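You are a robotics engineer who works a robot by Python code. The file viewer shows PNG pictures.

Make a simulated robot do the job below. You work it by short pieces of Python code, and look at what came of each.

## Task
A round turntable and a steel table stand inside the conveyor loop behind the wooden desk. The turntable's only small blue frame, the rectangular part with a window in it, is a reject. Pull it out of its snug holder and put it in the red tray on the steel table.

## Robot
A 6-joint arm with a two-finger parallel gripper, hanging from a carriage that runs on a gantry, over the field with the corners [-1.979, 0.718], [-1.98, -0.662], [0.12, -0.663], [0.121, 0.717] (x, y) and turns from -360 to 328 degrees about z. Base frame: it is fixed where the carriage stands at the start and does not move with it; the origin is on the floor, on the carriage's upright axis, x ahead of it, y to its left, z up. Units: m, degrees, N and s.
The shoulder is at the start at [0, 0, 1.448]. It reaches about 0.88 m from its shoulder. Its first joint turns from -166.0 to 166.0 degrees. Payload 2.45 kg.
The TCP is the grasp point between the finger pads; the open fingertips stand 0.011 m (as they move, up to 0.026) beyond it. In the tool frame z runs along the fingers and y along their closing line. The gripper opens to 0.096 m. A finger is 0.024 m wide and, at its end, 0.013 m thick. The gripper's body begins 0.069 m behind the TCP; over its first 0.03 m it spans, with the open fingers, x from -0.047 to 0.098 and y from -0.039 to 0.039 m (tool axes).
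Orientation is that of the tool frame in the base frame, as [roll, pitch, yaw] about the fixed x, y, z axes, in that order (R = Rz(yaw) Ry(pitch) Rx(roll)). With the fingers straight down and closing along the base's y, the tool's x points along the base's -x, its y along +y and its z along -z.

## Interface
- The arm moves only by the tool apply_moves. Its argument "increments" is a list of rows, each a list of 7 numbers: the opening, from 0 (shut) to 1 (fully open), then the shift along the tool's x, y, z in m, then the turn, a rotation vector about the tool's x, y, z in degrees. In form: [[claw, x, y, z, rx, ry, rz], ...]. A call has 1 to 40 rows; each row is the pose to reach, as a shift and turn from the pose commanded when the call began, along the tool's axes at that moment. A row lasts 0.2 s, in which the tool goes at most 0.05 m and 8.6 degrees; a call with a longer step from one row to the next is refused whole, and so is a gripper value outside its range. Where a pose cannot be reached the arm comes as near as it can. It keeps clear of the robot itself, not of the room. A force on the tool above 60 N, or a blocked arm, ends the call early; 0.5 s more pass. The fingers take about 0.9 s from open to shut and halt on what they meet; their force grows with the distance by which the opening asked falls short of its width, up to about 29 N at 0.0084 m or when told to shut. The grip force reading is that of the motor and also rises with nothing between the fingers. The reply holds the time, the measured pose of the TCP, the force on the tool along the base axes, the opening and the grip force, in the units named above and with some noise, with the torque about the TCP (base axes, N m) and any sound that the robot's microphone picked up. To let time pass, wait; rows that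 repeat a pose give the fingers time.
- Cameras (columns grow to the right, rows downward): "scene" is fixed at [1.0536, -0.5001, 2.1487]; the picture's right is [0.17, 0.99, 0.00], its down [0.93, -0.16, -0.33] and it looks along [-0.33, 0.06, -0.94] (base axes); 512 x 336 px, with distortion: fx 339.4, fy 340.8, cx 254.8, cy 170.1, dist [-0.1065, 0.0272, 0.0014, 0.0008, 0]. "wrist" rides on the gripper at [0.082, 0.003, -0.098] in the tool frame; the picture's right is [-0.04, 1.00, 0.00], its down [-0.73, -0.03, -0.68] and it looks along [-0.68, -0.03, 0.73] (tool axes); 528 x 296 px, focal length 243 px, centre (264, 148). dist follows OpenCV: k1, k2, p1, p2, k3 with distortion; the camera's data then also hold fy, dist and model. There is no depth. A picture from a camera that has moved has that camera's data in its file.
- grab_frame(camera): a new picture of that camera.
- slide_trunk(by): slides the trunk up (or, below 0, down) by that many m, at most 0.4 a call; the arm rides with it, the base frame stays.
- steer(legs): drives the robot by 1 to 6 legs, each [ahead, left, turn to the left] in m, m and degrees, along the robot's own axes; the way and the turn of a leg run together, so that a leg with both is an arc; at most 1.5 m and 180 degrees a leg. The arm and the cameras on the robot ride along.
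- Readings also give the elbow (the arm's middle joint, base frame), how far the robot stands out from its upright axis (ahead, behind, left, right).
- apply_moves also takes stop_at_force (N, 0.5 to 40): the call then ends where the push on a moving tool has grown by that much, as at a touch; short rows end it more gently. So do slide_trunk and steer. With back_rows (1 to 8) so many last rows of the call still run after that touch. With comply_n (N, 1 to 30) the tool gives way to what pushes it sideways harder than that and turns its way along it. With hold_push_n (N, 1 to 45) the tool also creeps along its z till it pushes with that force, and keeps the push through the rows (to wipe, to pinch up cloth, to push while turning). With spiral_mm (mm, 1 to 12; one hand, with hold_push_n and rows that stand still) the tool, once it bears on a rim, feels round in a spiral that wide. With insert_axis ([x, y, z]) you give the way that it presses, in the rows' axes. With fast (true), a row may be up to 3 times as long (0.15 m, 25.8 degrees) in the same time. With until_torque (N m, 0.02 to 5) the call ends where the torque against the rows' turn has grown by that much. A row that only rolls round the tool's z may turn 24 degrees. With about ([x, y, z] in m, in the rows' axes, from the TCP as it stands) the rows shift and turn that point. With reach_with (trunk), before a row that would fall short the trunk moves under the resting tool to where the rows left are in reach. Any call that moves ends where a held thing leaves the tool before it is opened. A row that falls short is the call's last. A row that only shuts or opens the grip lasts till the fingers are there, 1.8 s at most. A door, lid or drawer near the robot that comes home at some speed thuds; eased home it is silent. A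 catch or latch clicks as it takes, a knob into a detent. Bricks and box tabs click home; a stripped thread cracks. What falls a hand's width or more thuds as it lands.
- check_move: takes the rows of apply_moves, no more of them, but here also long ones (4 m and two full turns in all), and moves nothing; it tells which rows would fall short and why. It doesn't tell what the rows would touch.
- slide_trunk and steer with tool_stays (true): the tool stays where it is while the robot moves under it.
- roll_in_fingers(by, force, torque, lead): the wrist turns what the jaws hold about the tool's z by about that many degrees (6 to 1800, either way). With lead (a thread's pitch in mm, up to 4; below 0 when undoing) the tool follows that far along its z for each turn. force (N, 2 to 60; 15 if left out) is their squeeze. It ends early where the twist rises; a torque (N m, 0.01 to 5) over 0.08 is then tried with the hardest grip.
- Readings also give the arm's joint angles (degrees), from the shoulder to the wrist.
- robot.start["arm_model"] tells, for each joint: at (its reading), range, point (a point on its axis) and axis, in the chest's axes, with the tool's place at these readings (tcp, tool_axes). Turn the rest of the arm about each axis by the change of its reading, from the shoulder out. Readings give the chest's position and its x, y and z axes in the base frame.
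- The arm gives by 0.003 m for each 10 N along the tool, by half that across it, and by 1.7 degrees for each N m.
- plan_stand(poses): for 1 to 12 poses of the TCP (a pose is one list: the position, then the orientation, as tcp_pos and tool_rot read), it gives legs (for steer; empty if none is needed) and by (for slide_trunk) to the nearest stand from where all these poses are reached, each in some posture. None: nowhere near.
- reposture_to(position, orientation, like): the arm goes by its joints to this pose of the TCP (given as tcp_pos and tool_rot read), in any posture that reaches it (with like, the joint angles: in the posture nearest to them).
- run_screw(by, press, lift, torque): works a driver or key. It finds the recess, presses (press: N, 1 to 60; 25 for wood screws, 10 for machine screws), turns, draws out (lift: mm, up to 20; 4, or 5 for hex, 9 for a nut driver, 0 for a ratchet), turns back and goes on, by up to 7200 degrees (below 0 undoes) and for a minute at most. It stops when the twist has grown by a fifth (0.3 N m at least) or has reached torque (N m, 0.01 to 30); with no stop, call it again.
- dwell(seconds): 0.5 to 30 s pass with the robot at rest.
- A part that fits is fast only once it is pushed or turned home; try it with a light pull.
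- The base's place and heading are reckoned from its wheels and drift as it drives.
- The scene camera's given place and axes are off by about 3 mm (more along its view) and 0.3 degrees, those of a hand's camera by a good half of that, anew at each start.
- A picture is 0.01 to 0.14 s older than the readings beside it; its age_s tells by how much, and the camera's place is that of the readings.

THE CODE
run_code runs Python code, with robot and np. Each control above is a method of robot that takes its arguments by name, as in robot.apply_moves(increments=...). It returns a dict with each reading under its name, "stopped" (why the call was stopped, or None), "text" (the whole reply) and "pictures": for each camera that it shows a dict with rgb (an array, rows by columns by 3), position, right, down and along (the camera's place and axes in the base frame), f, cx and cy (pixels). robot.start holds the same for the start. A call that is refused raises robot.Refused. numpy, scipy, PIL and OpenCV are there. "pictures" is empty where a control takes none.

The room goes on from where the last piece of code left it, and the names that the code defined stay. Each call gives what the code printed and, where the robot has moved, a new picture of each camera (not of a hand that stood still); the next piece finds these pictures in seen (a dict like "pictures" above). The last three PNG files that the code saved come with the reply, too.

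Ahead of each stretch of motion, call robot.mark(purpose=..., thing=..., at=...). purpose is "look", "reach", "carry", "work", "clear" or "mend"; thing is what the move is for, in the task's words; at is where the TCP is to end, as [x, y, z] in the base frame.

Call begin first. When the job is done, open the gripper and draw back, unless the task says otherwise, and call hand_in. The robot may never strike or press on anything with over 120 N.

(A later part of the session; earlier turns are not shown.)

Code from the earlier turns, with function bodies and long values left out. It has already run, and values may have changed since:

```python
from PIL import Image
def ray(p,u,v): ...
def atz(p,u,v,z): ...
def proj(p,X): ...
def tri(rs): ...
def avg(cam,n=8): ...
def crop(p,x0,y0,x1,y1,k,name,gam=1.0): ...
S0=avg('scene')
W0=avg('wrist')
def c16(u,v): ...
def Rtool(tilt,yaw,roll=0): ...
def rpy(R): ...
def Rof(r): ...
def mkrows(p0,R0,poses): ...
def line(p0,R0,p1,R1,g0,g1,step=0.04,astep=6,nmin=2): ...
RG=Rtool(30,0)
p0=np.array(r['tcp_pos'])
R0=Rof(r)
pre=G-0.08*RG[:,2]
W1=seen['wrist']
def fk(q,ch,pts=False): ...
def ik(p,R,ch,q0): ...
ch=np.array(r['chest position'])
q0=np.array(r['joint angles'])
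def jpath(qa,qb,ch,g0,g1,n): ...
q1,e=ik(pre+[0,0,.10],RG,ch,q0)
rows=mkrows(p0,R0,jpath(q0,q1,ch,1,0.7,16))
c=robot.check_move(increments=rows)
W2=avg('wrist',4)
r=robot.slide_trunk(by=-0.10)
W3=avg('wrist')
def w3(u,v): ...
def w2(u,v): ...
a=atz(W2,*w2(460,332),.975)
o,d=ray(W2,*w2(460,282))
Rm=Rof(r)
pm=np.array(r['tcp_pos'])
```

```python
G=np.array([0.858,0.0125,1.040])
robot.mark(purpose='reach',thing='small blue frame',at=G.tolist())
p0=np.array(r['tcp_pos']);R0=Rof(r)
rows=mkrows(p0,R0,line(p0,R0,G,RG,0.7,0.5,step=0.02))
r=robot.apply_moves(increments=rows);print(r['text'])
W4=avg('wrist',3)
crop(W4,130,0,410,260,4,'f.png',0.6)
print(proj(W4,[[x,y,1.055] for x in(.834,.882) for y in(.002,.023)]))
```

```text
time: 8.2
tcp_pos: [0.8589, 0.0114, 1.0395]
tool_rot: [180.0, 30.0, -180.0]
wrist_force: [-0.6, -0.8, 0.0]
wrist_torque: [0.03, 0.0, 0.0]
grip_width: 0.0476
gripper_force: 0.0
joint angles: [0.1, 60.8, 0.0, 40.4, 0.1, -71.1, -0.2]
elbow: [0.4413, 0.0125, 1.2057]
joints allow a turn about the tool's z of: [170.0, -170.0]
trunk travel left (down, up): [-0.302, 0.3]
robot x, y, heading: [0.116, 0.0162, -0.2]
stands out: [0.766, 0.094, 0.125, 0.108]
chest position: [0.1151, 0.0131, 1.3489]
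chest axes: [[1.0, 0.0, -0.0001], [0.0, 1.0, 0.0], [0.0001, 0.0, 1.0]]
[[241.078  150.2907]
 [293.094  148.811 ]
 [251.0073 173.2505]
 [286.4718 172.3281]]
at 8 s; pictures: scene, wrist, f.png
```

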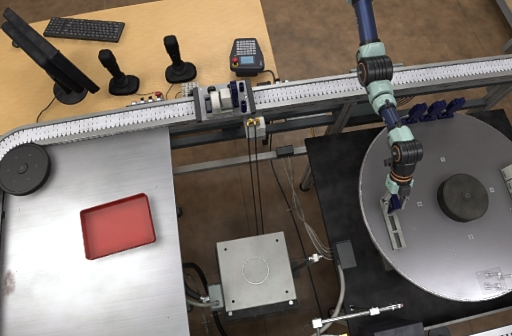

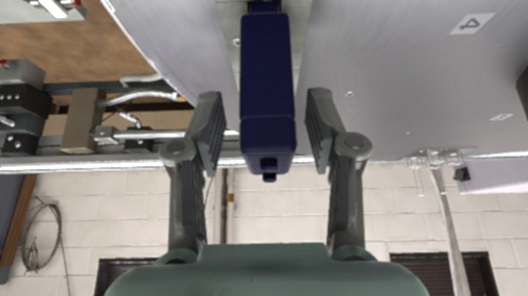

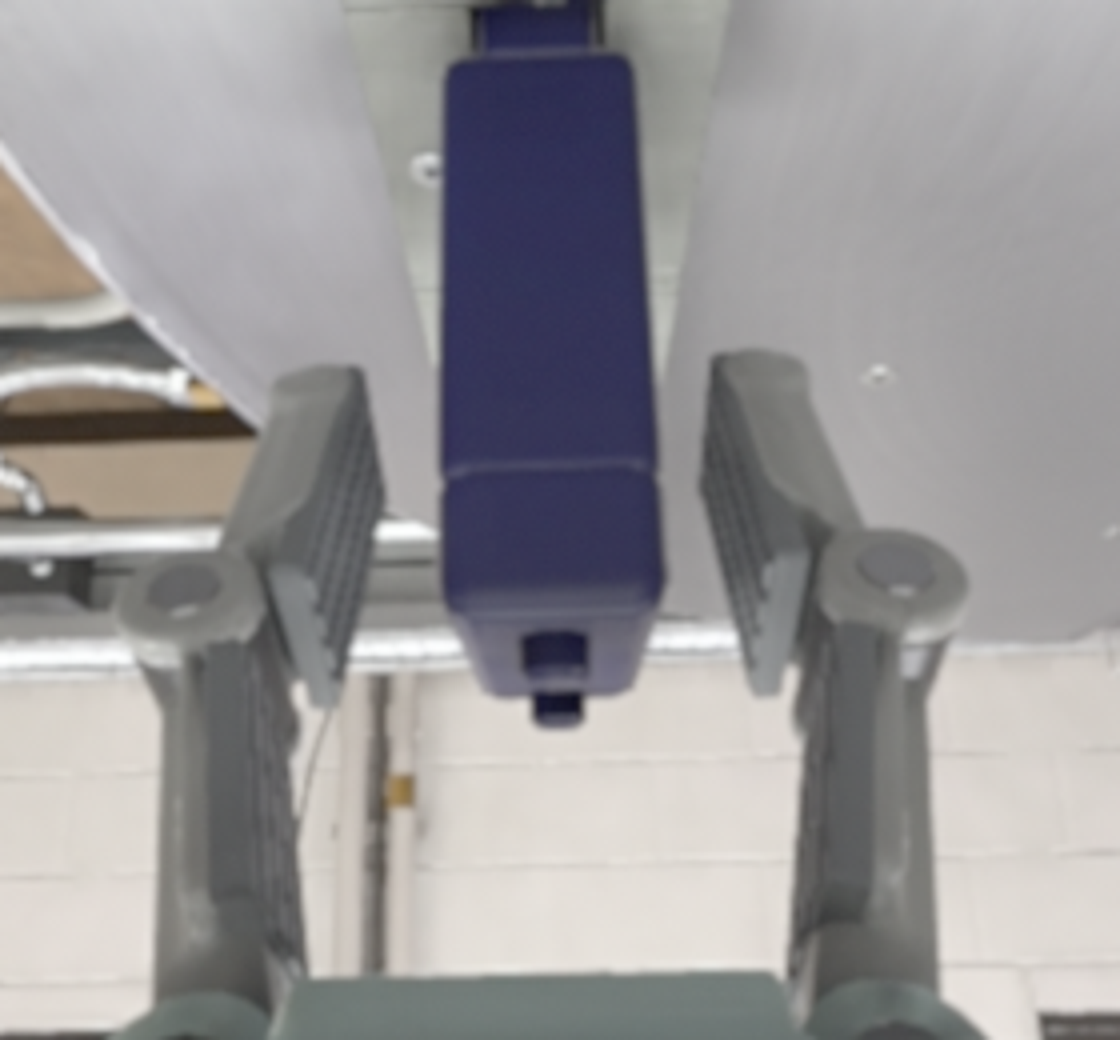

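```python
r=robot.apply_moves(increments=[[0.3,0,0.0012,0,0,0,0],[0,0,0.0012,0,0,0,0]]);print(r['text'])
```

```text
time: 8.8
tcp_pos: [0.8587, 0.0119, 1.0399]
tool_rot: [180.0, 30.1, -180.0]
wrist_force: [0.7, -0.2, -0.4]
wrist_torque: [-0.01, 0.0, -0.03]
grip_width: 0.024
gripper_force: 28.8
joint angles: [0.0, 60.8, 0.0, 40.4, 0.1, -71.0, -0.1]
elbow: [0.442, 0.0119, 1.2096]
joints allow a turn about the tool's z of: [170.0, -170.0]
trunk travel left (down, up): [-0.302, 0.3]
robot x, y, heading: [0.1161, 0.0162, -0.2]
stands out: [0.767, 0.094, 0.125, 0.108]
chest position: [0.1152, 0.0131, 1.3489]
chest axes: [[1.0, 0.0, 0.0], [0.0, 1.0, 0.0], [0.0, 0.0, 1.0]]
at 9 s; pictures: scene, wrist
```

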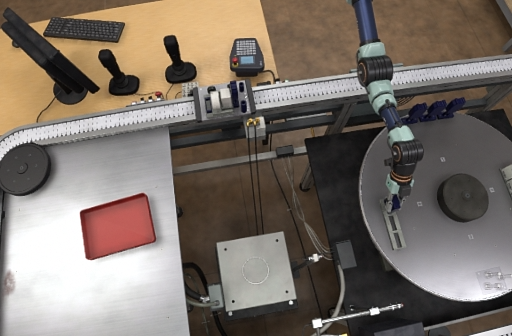

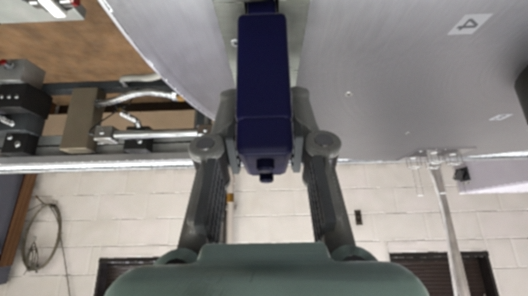

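```python
W5=avg('wrist',3)
p0=np.array(r['tcp_pos']);PG=p0.copy()
robot.mark(purpose='work',thing='small blue frame',at=(p0+[0,0,.045]).tolist())
zs=[.002,.004,.006,.009,.012,.015,.018,.022,.027,.033,.039,.045]
r=robot.apply_moves(increments=mkrows(p0,RG,[(0,p0+[0,0,z],RG) for z in zs]));print(r['text'])
W6=avg('wrist',3)
a=np.hstack([W5['rgb'][0:200,180:350],W6['rgb'][0:200,180:350]])
crop({'rgb':a},0,0,340,200,4,'f.png',0.6)
```

```text
time: 11.6
tcp_pos: [0.8589, 0.0146, 1.0848]
tool_rot: [180.0, 30.0, -180.0]
wrist_force: [-0.4, -0.8, 0.4]
wrist_torque: [0.0, -0.01, -0.01]
grip_width: 0.024
gripper_force: 28.9
joint angles: [-0.2, 62.6, 0.0, 45.2, 0.0, -77.6, 0.1]
elbow: [0.4489, 0.0098, 1.2202]
joints allow a turn about the tool's z of: [170.0, -170.0]
trunk travel left (down, up): [-0.302, 0.3]
robot x, y, heading: [0.1161, 0.0162, -0.2]
stands out: [0.767, 0.094, 0.125, 0.108]
chest position: [0.1152, 0.0132, 1.3489]
chest axes: [[1.0, 0.0, 0.0001], [0.0, 1.0, 0.0001], [-0.0001, -0.0001, 1.0]]
at 12 s; pictures: scene, wrist, f.png
```

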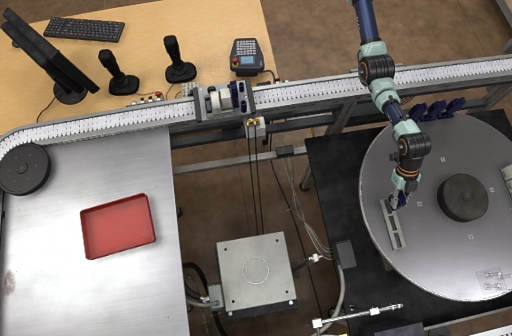

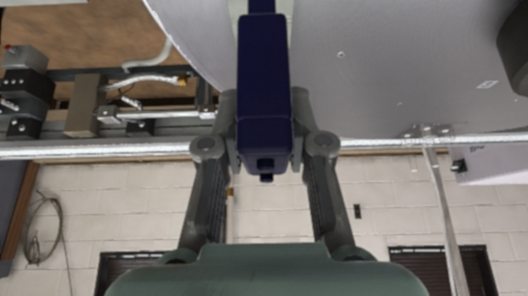

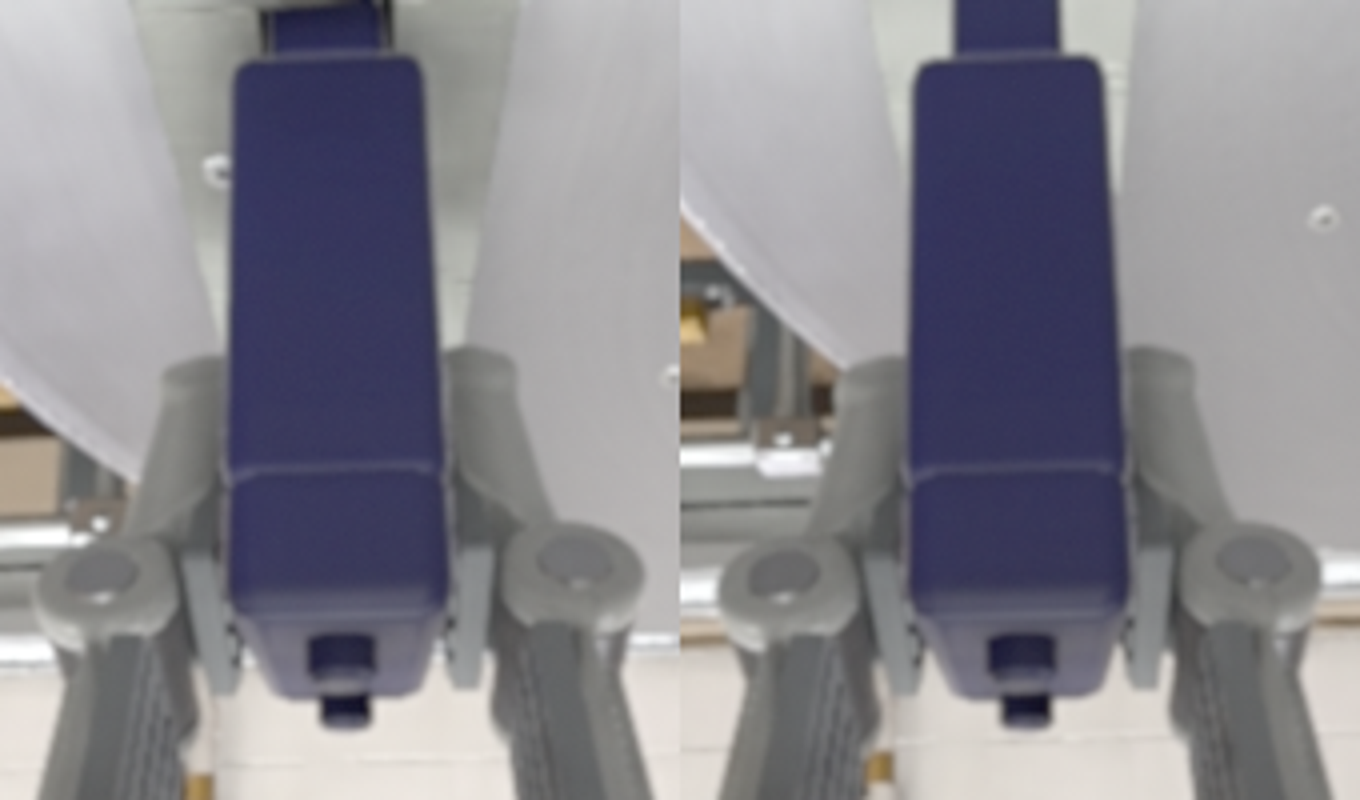

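```python
print('sensor',tri([ray(S0,315,257.5),ray(W1,324,205)]),tri([ray(S0,315,257.5),ray(W0,322.5,238)]))
for z in(.9,1.0,1.1):print(atz(S0,315,257.5,z))
T=np.array([0.751,-0.968,0.955]);ch2=np.array([.115,-.655,1.349])
yaw=np.degrees(np.arctan2(T[1]-ch2[1],T[0]-ch2[0]));RT=Rtool(30,yaw)
for z in(1.03,.955,.92):
    q,e=ik(np.r_[T[:2],z],RT,ch2,r['joint angles']);print(yaw,q.round(1),e,fk(q,ch2,True)[2][3])
S6=avg('scene',6);crop(S6,360,165,440,255,10,'c.png',.7);crop(S6,60,175,180,275,8,'t.png',1)
```

```text
sensor (array([ 0.9635, -0.1838,  0.6775]), [np.float64(0.042030879369462086), np.float64(0.04203087936946213)]) (array([ 0.9661, -0.1919,  0.7206]), [np.float64(0.04193137780440829), np.float64(0.04193137780440832)])
[ 0.9815 -0.2677  0.9   ]
[ 0.9873 -0.2863  1.    ]
[ 0.9931 -0.3049  1.1   ]
-26.203568405437494 [ 26.2  51.3   0.   58.    0.  -79.3  -0. ] 3.6200317420354804e-09 [ 0.3833 -0.7871  1.1561]
-26.203568405437494 [ 26.2  49.2  -0.   47.9   0.  -67.1  -0. ] 8.704549344108649e-08 [ 0.3768 -0.7839  1.1455]
-26.203568405437494 [ 26.2  49.9  -0.   40.1   0.  -60.   -0. ] 1.1731722748196459e-06 [ 0.3788 -0.7849  1.1487]
at 12 s; pictures: c.png, t.png
```

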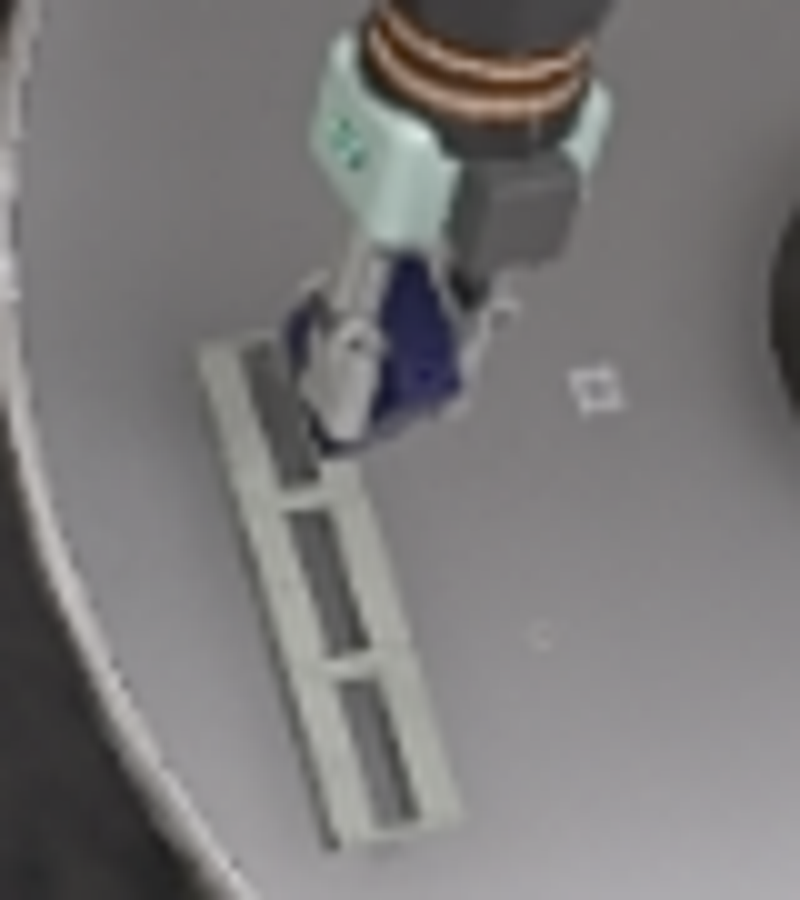

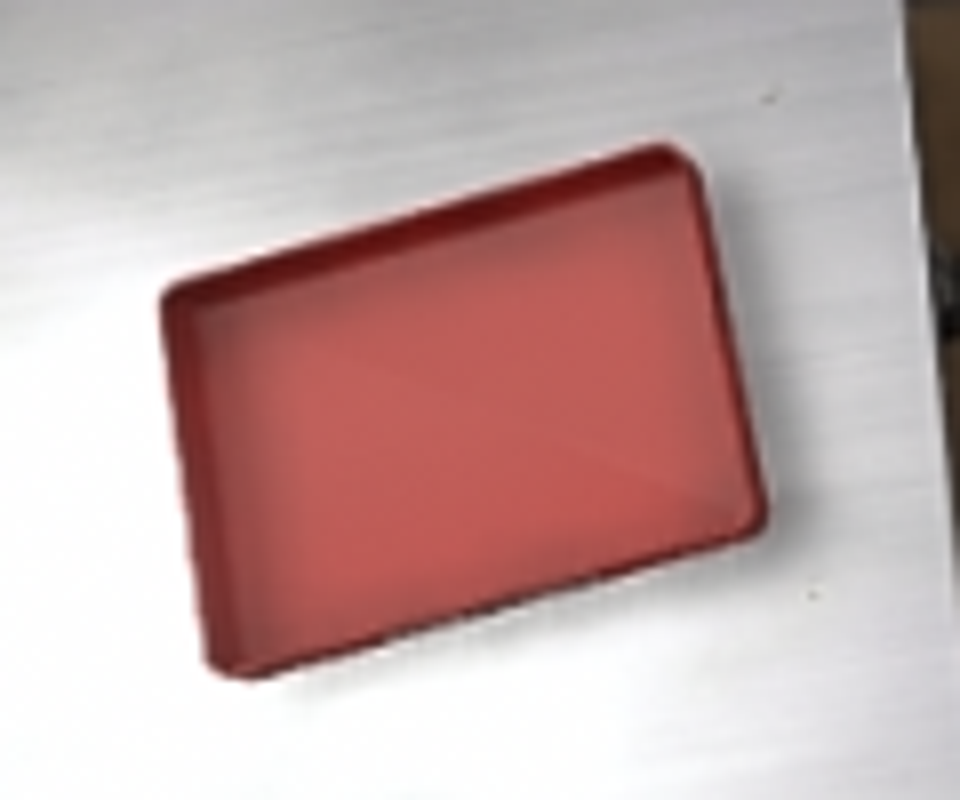

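```python
robot.mark(purpose='carry',thing='small blue frame',at=T.tolist())
r=robot.steer(legs=[[0.0,-0.668,0]]);print(r['text'])
if r['stopped'] is None:
    W7=robot.grab_frame(camera='wrist')['pictures']['wrist']
    p0=np.array(r['tcp_pos']);R0=Rof(r)
    L=line(p0,R0,np.r_[T[:2],1.015],RT,0,0,step=0.045)
    L=[(g,np.r_[p[:2],p0[2]+(1.015-p0[2])*((p[2]-p0[2])/(1.015-p0[2]))**2],R) for g,p,R in L]
    rows=mkrows(p0,R0,L)
    c=robot.check_move(increments=rows);print(c['text'])
    if 'fall short:' not in c['text']:
        r=robot.apply_moves(increments=rows);print(r['text'])
        W8=avg('wrist',4);S8=avg('scene',4)
        crop(W8,0,0,528,296,3,'w.png',.8);crop(S8,50,150,190,275,8,'t.png',1)
```

```text
time: 15.4
tcp_pos: [0.8583, -0.6544, 1.0834]
tool_rot: [180.0, 30.1, -180.0]
wrist_force: [0.5, 0.2, -0.5]
wrist_torque: [0.0, 0.0, -0.03]
grip_width: 0.024
gripper_force: 29.3
joint angles: [-0.2, 62.6, 0.0, 45.2, 0.0, -77.6, 0.1]
elbow: [0.4457, -0.6564, 1.2194]
trunk travel left (down, up): [-0.302, 0.3]
robot x, y, heading: [0.1141, -0.6536, 0.1]
stands out: [0.767, 0.094, 0.125, 0.108]
chest position: [0.1152, -0.6581, 1.3492]
chest axes: [[1.0, 0.0, 0.0], [0.0, 1.0, 0.0001], [0.0, -0.0001, 1.0]]
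every row is in reach
time: 17.9
tcp_pos: [0.7474, -0.9688, 1.0157]
tool_rot: [179.7, 30.0, 153.6]
wrist_force: [-0.4, -0.5, -0.3]
wrist_torque: [-0.04, -0.03, -0.01]
grip_width: 0.024
gripper_force: 28.2
joint angles: [26.2, 50.0, 0.0, 58.0, 0.3, -78.0, 0.0]
elbow: [0.3769, -0.7895, 1.148]
joints allow a turn about the tool's z of: [170.0, -170.0]
trunk travel left (down, up): [-0.302, 0.3]
robot x, y, heading: [0.1141, -0.6539, 0.1]
stands out: [0.666, 0.096, 0.125, 0.342]
chest position: [0.1152, -0.6583, 1.3492]
chest axes: [[1.0, 0.0, -0.0001], [0.0, 1.0, 0.0001], [0.0001, -0.0001, 1.0]]
at 18 s; pictures: scene, wrist, w.png, t.png
```

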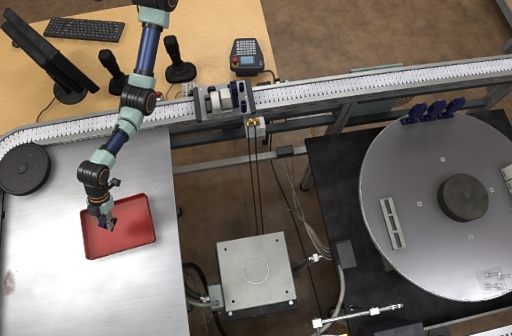

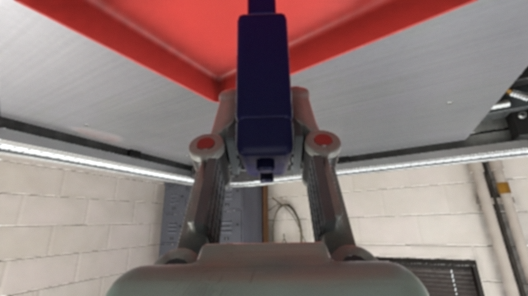

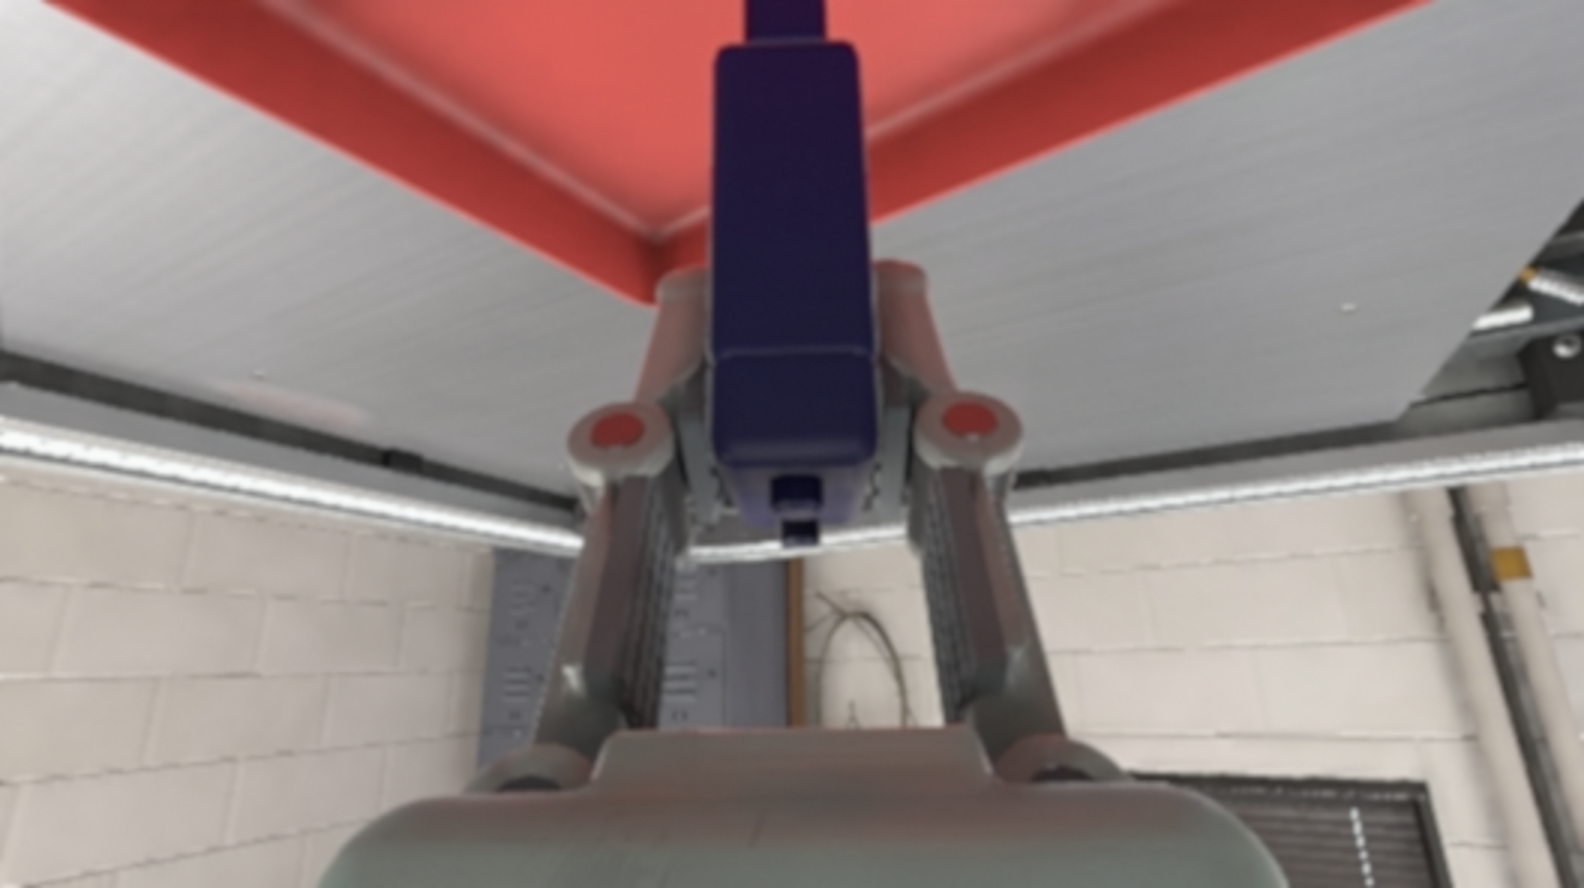

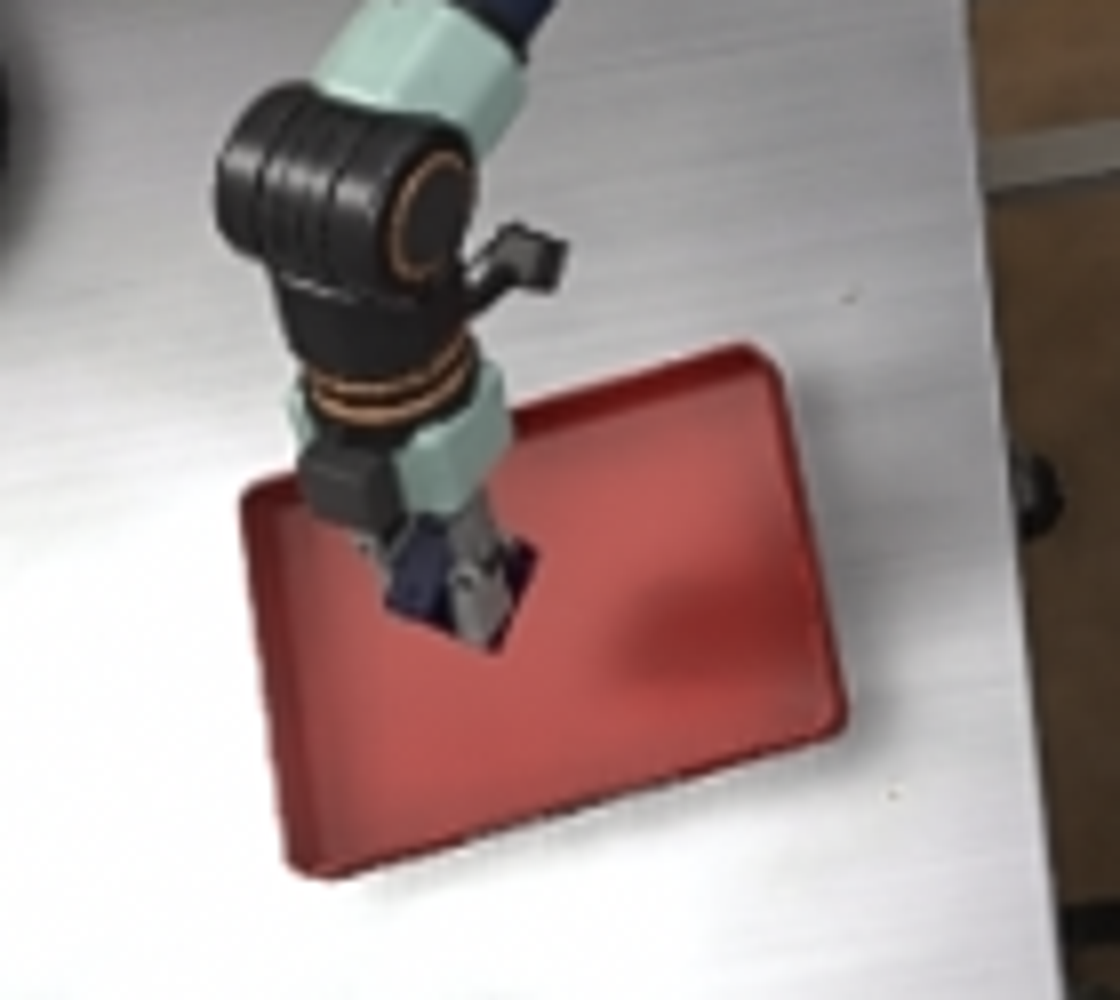

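```python
def t8(u,v): return (50+(u+.5)/8-.5,150+(v+.5)/8-.5)
fl=tri([ray(S8,*t8(330,862)),ray(W8,657/3-.33,236/3-.33)]);print('floor corner',fl)
print('rim corner',tri([ray(S8,*t8(295,872)),ray(W8,657/3-.33,303/3-.33)]))
print('table speck',tri([ray(S8,*t8(893,795)),ray(W8,1348/3-.33,306/3-.33)]))
p0=np.array(r['tcp_pos']);R0=Rof(r)
zend=fl[0][2]+0.072-0.02
n=int(np.ceil((p0[2]-zend)/0.005))
rows=mkrows(p0,RT,[(0,p0-[0,0,0.005*(i+1)],RT) for i in range(n)])
r=robot.apply_moves(increments=rows,stop_at_force=3);print(r['text'])
```

```text
floor corner (array([ 0.8492, -1.0828,  0.8886]), [np.float64(0.0013290433267682082), np.float64(0.0013290433267680044)])
rim corner (array([ 0.8557, -1.087 ,  0.9152]), [np.float64(0.0014029765112640665), np.float64(0.0014029765112641877)])
table speck (array([ 0.8768, -0.8299,  0.9587]), [np.float64(0.030790133762243654), np.float64(0.030790133762243516)])
time: 20.9
tcp_pos: [0.7515, -0.9697, 0.961]
tool_rot: [179.7, 30.0, 153.7]
wrist_force: [-0.8, -0.8, 1.8]
wrist_torque: [-0.05, 0.01, -0.03]
grip_width: 0.024
gripper_force: 28.4
joint angles: [26.2, 49.3, 0.0, 49.0, 0.3, -68.3, 0.0]
elbow: [0.376, -0.785, 1.1442]
joints allow a turn about the tool's z of: [170.0, -170.0]
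trunk travel left (down, up): [-0.302, 0.3]
robot x, y, heading: [0.1141, -0.654, 0.1]
stands out: [0.669, 0.096, 0.125, 0.344]
chest position: [0.1152, -0.6585, 1.3491]
chest axes: [[1.0, 0.0, 0.0], [0.0, 1.0, 0.0], [0.0, 0.0, 1.0]]
stopped in row 13: the force on the tool changed by as much as was asked; the commanded pose now lies on the row's line, as far along as the tool got
at 21 s; pictures: scene, wrist
```

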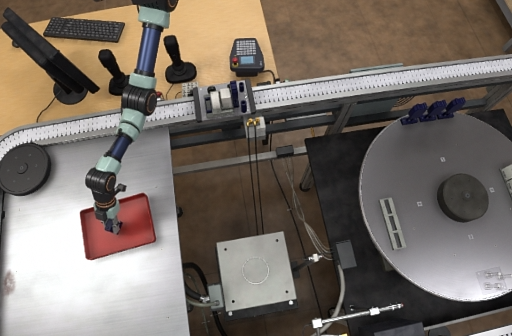

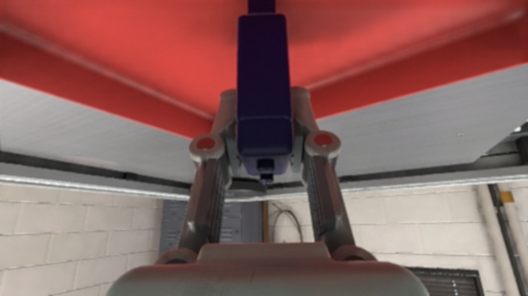

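```python
p0=np.array(r['tcp_pos'])
pe=p0-0.14*RT[:,2]
robot.mark(purpose='clear',thing='small blue frame',at=pe.tolist())
L=[(0.25,p0,RT),(0.35,p0,RT),(0.55,p0,RT)]+line(p0,RT,pe,RT,0.6,1.0,step=0.03)
r=robot.apply_moves(increments=mkrows(p0,RT,L));print(r['text'])
S9=avg('scene',6);crop(S9,50,150,190,275,8,'t.png',.8)
d=np.abs(S9['rgb']-S0['rgb']).max(2)
Image.fromarray(np.clip(d*4,0,255).astype(np.uint8)).resize((1024,672)).save('d.png')
```

```text
time: 23.8
tcp_pos: [0.6882, -0.938, 1.0823]
tool_rot: [-179.8, 30.0, 153.9]
wrist_force: [-0.1, 0.0, 0.1]
wrist_torque: [0.05, 0.02, 0.03]
grip_width: 0.0959
gripper_force: 0.1
joint angles: [26.1, 42.8, 0.0, 85.7, -0.1, -98.5, 0.0]
elbow: [0.3536, -0.7735, 1.1165]
joints allow a turn about the tool's z of: [170.0, -170.0]
trunk travel left (down, up): [-0.302, 0.3]
robot x, y, heading: [0.1141, -0.654, 0.1]
stands out: [0.614, 0.096, 0.125, 0.342]
chest position: [0.1154, -0.6584, 1.3491]
chest axes: [[1.0, 0.0, 0.0001], [0.0, 1.0, 0.0], [-0.0001, 0.0, 1.0]]
at 24 s; pictures: scene, wrist, t.png, d.png
```

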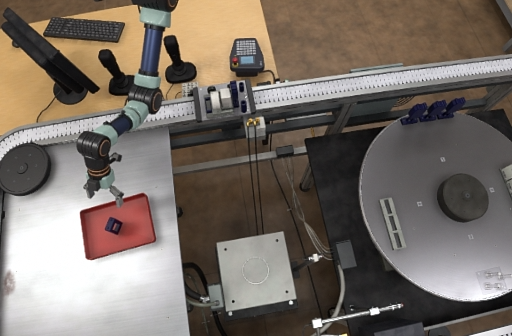

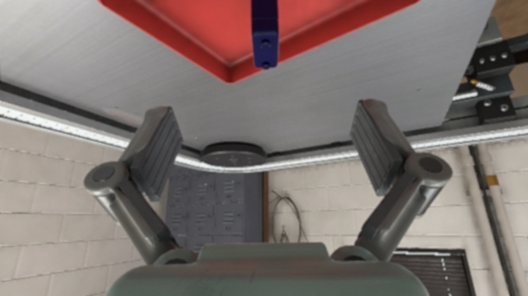

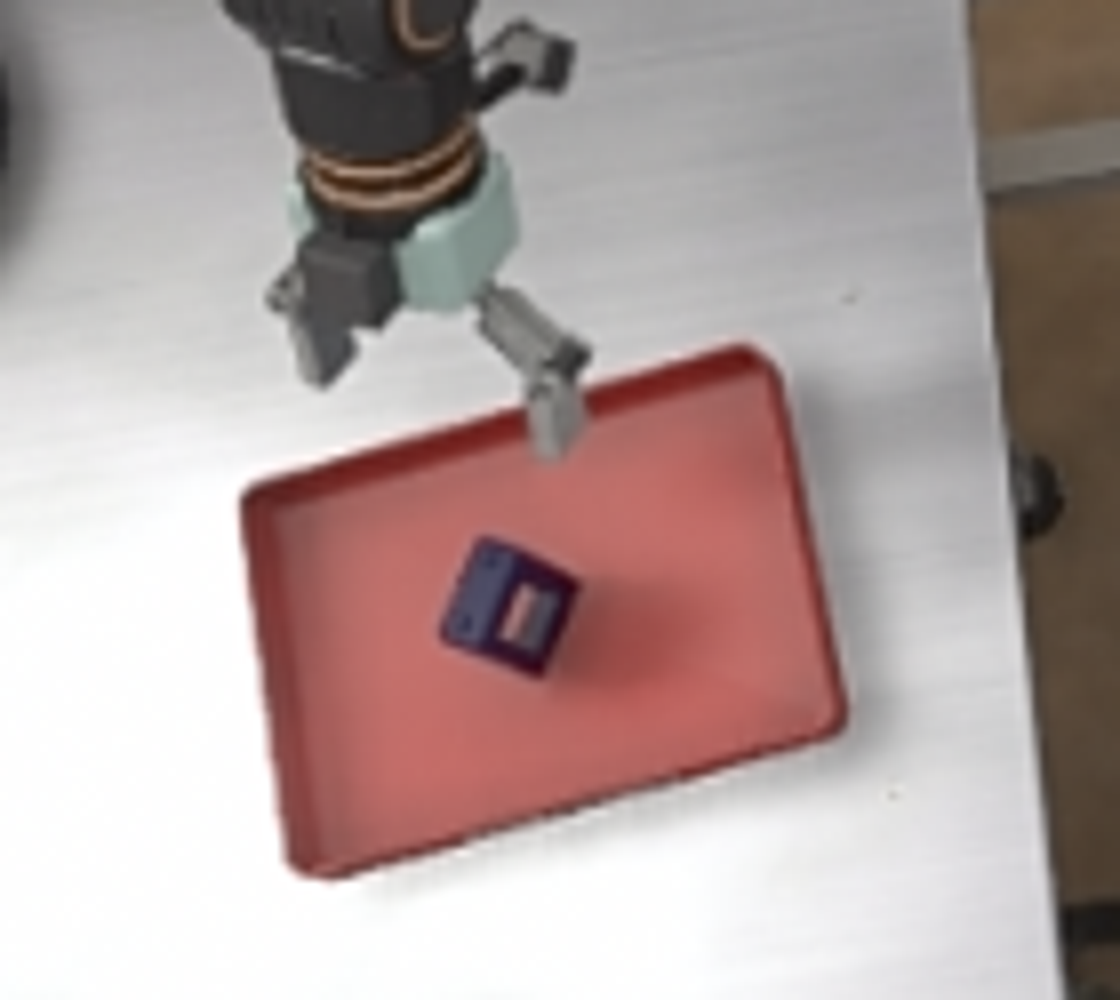

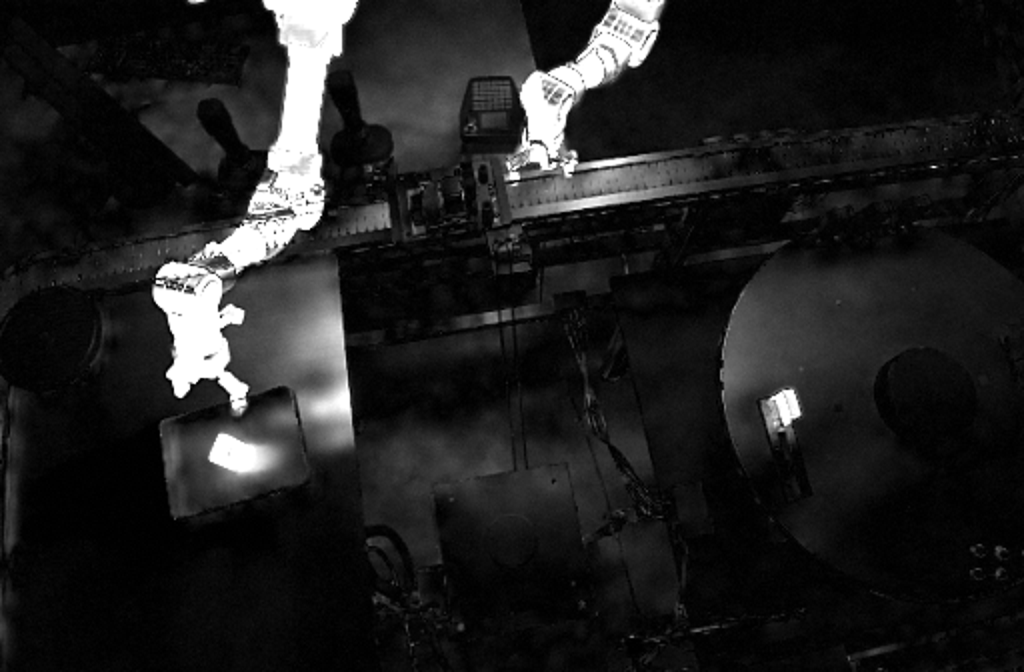

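Request:
hand_in()

```text
Handed in.
```

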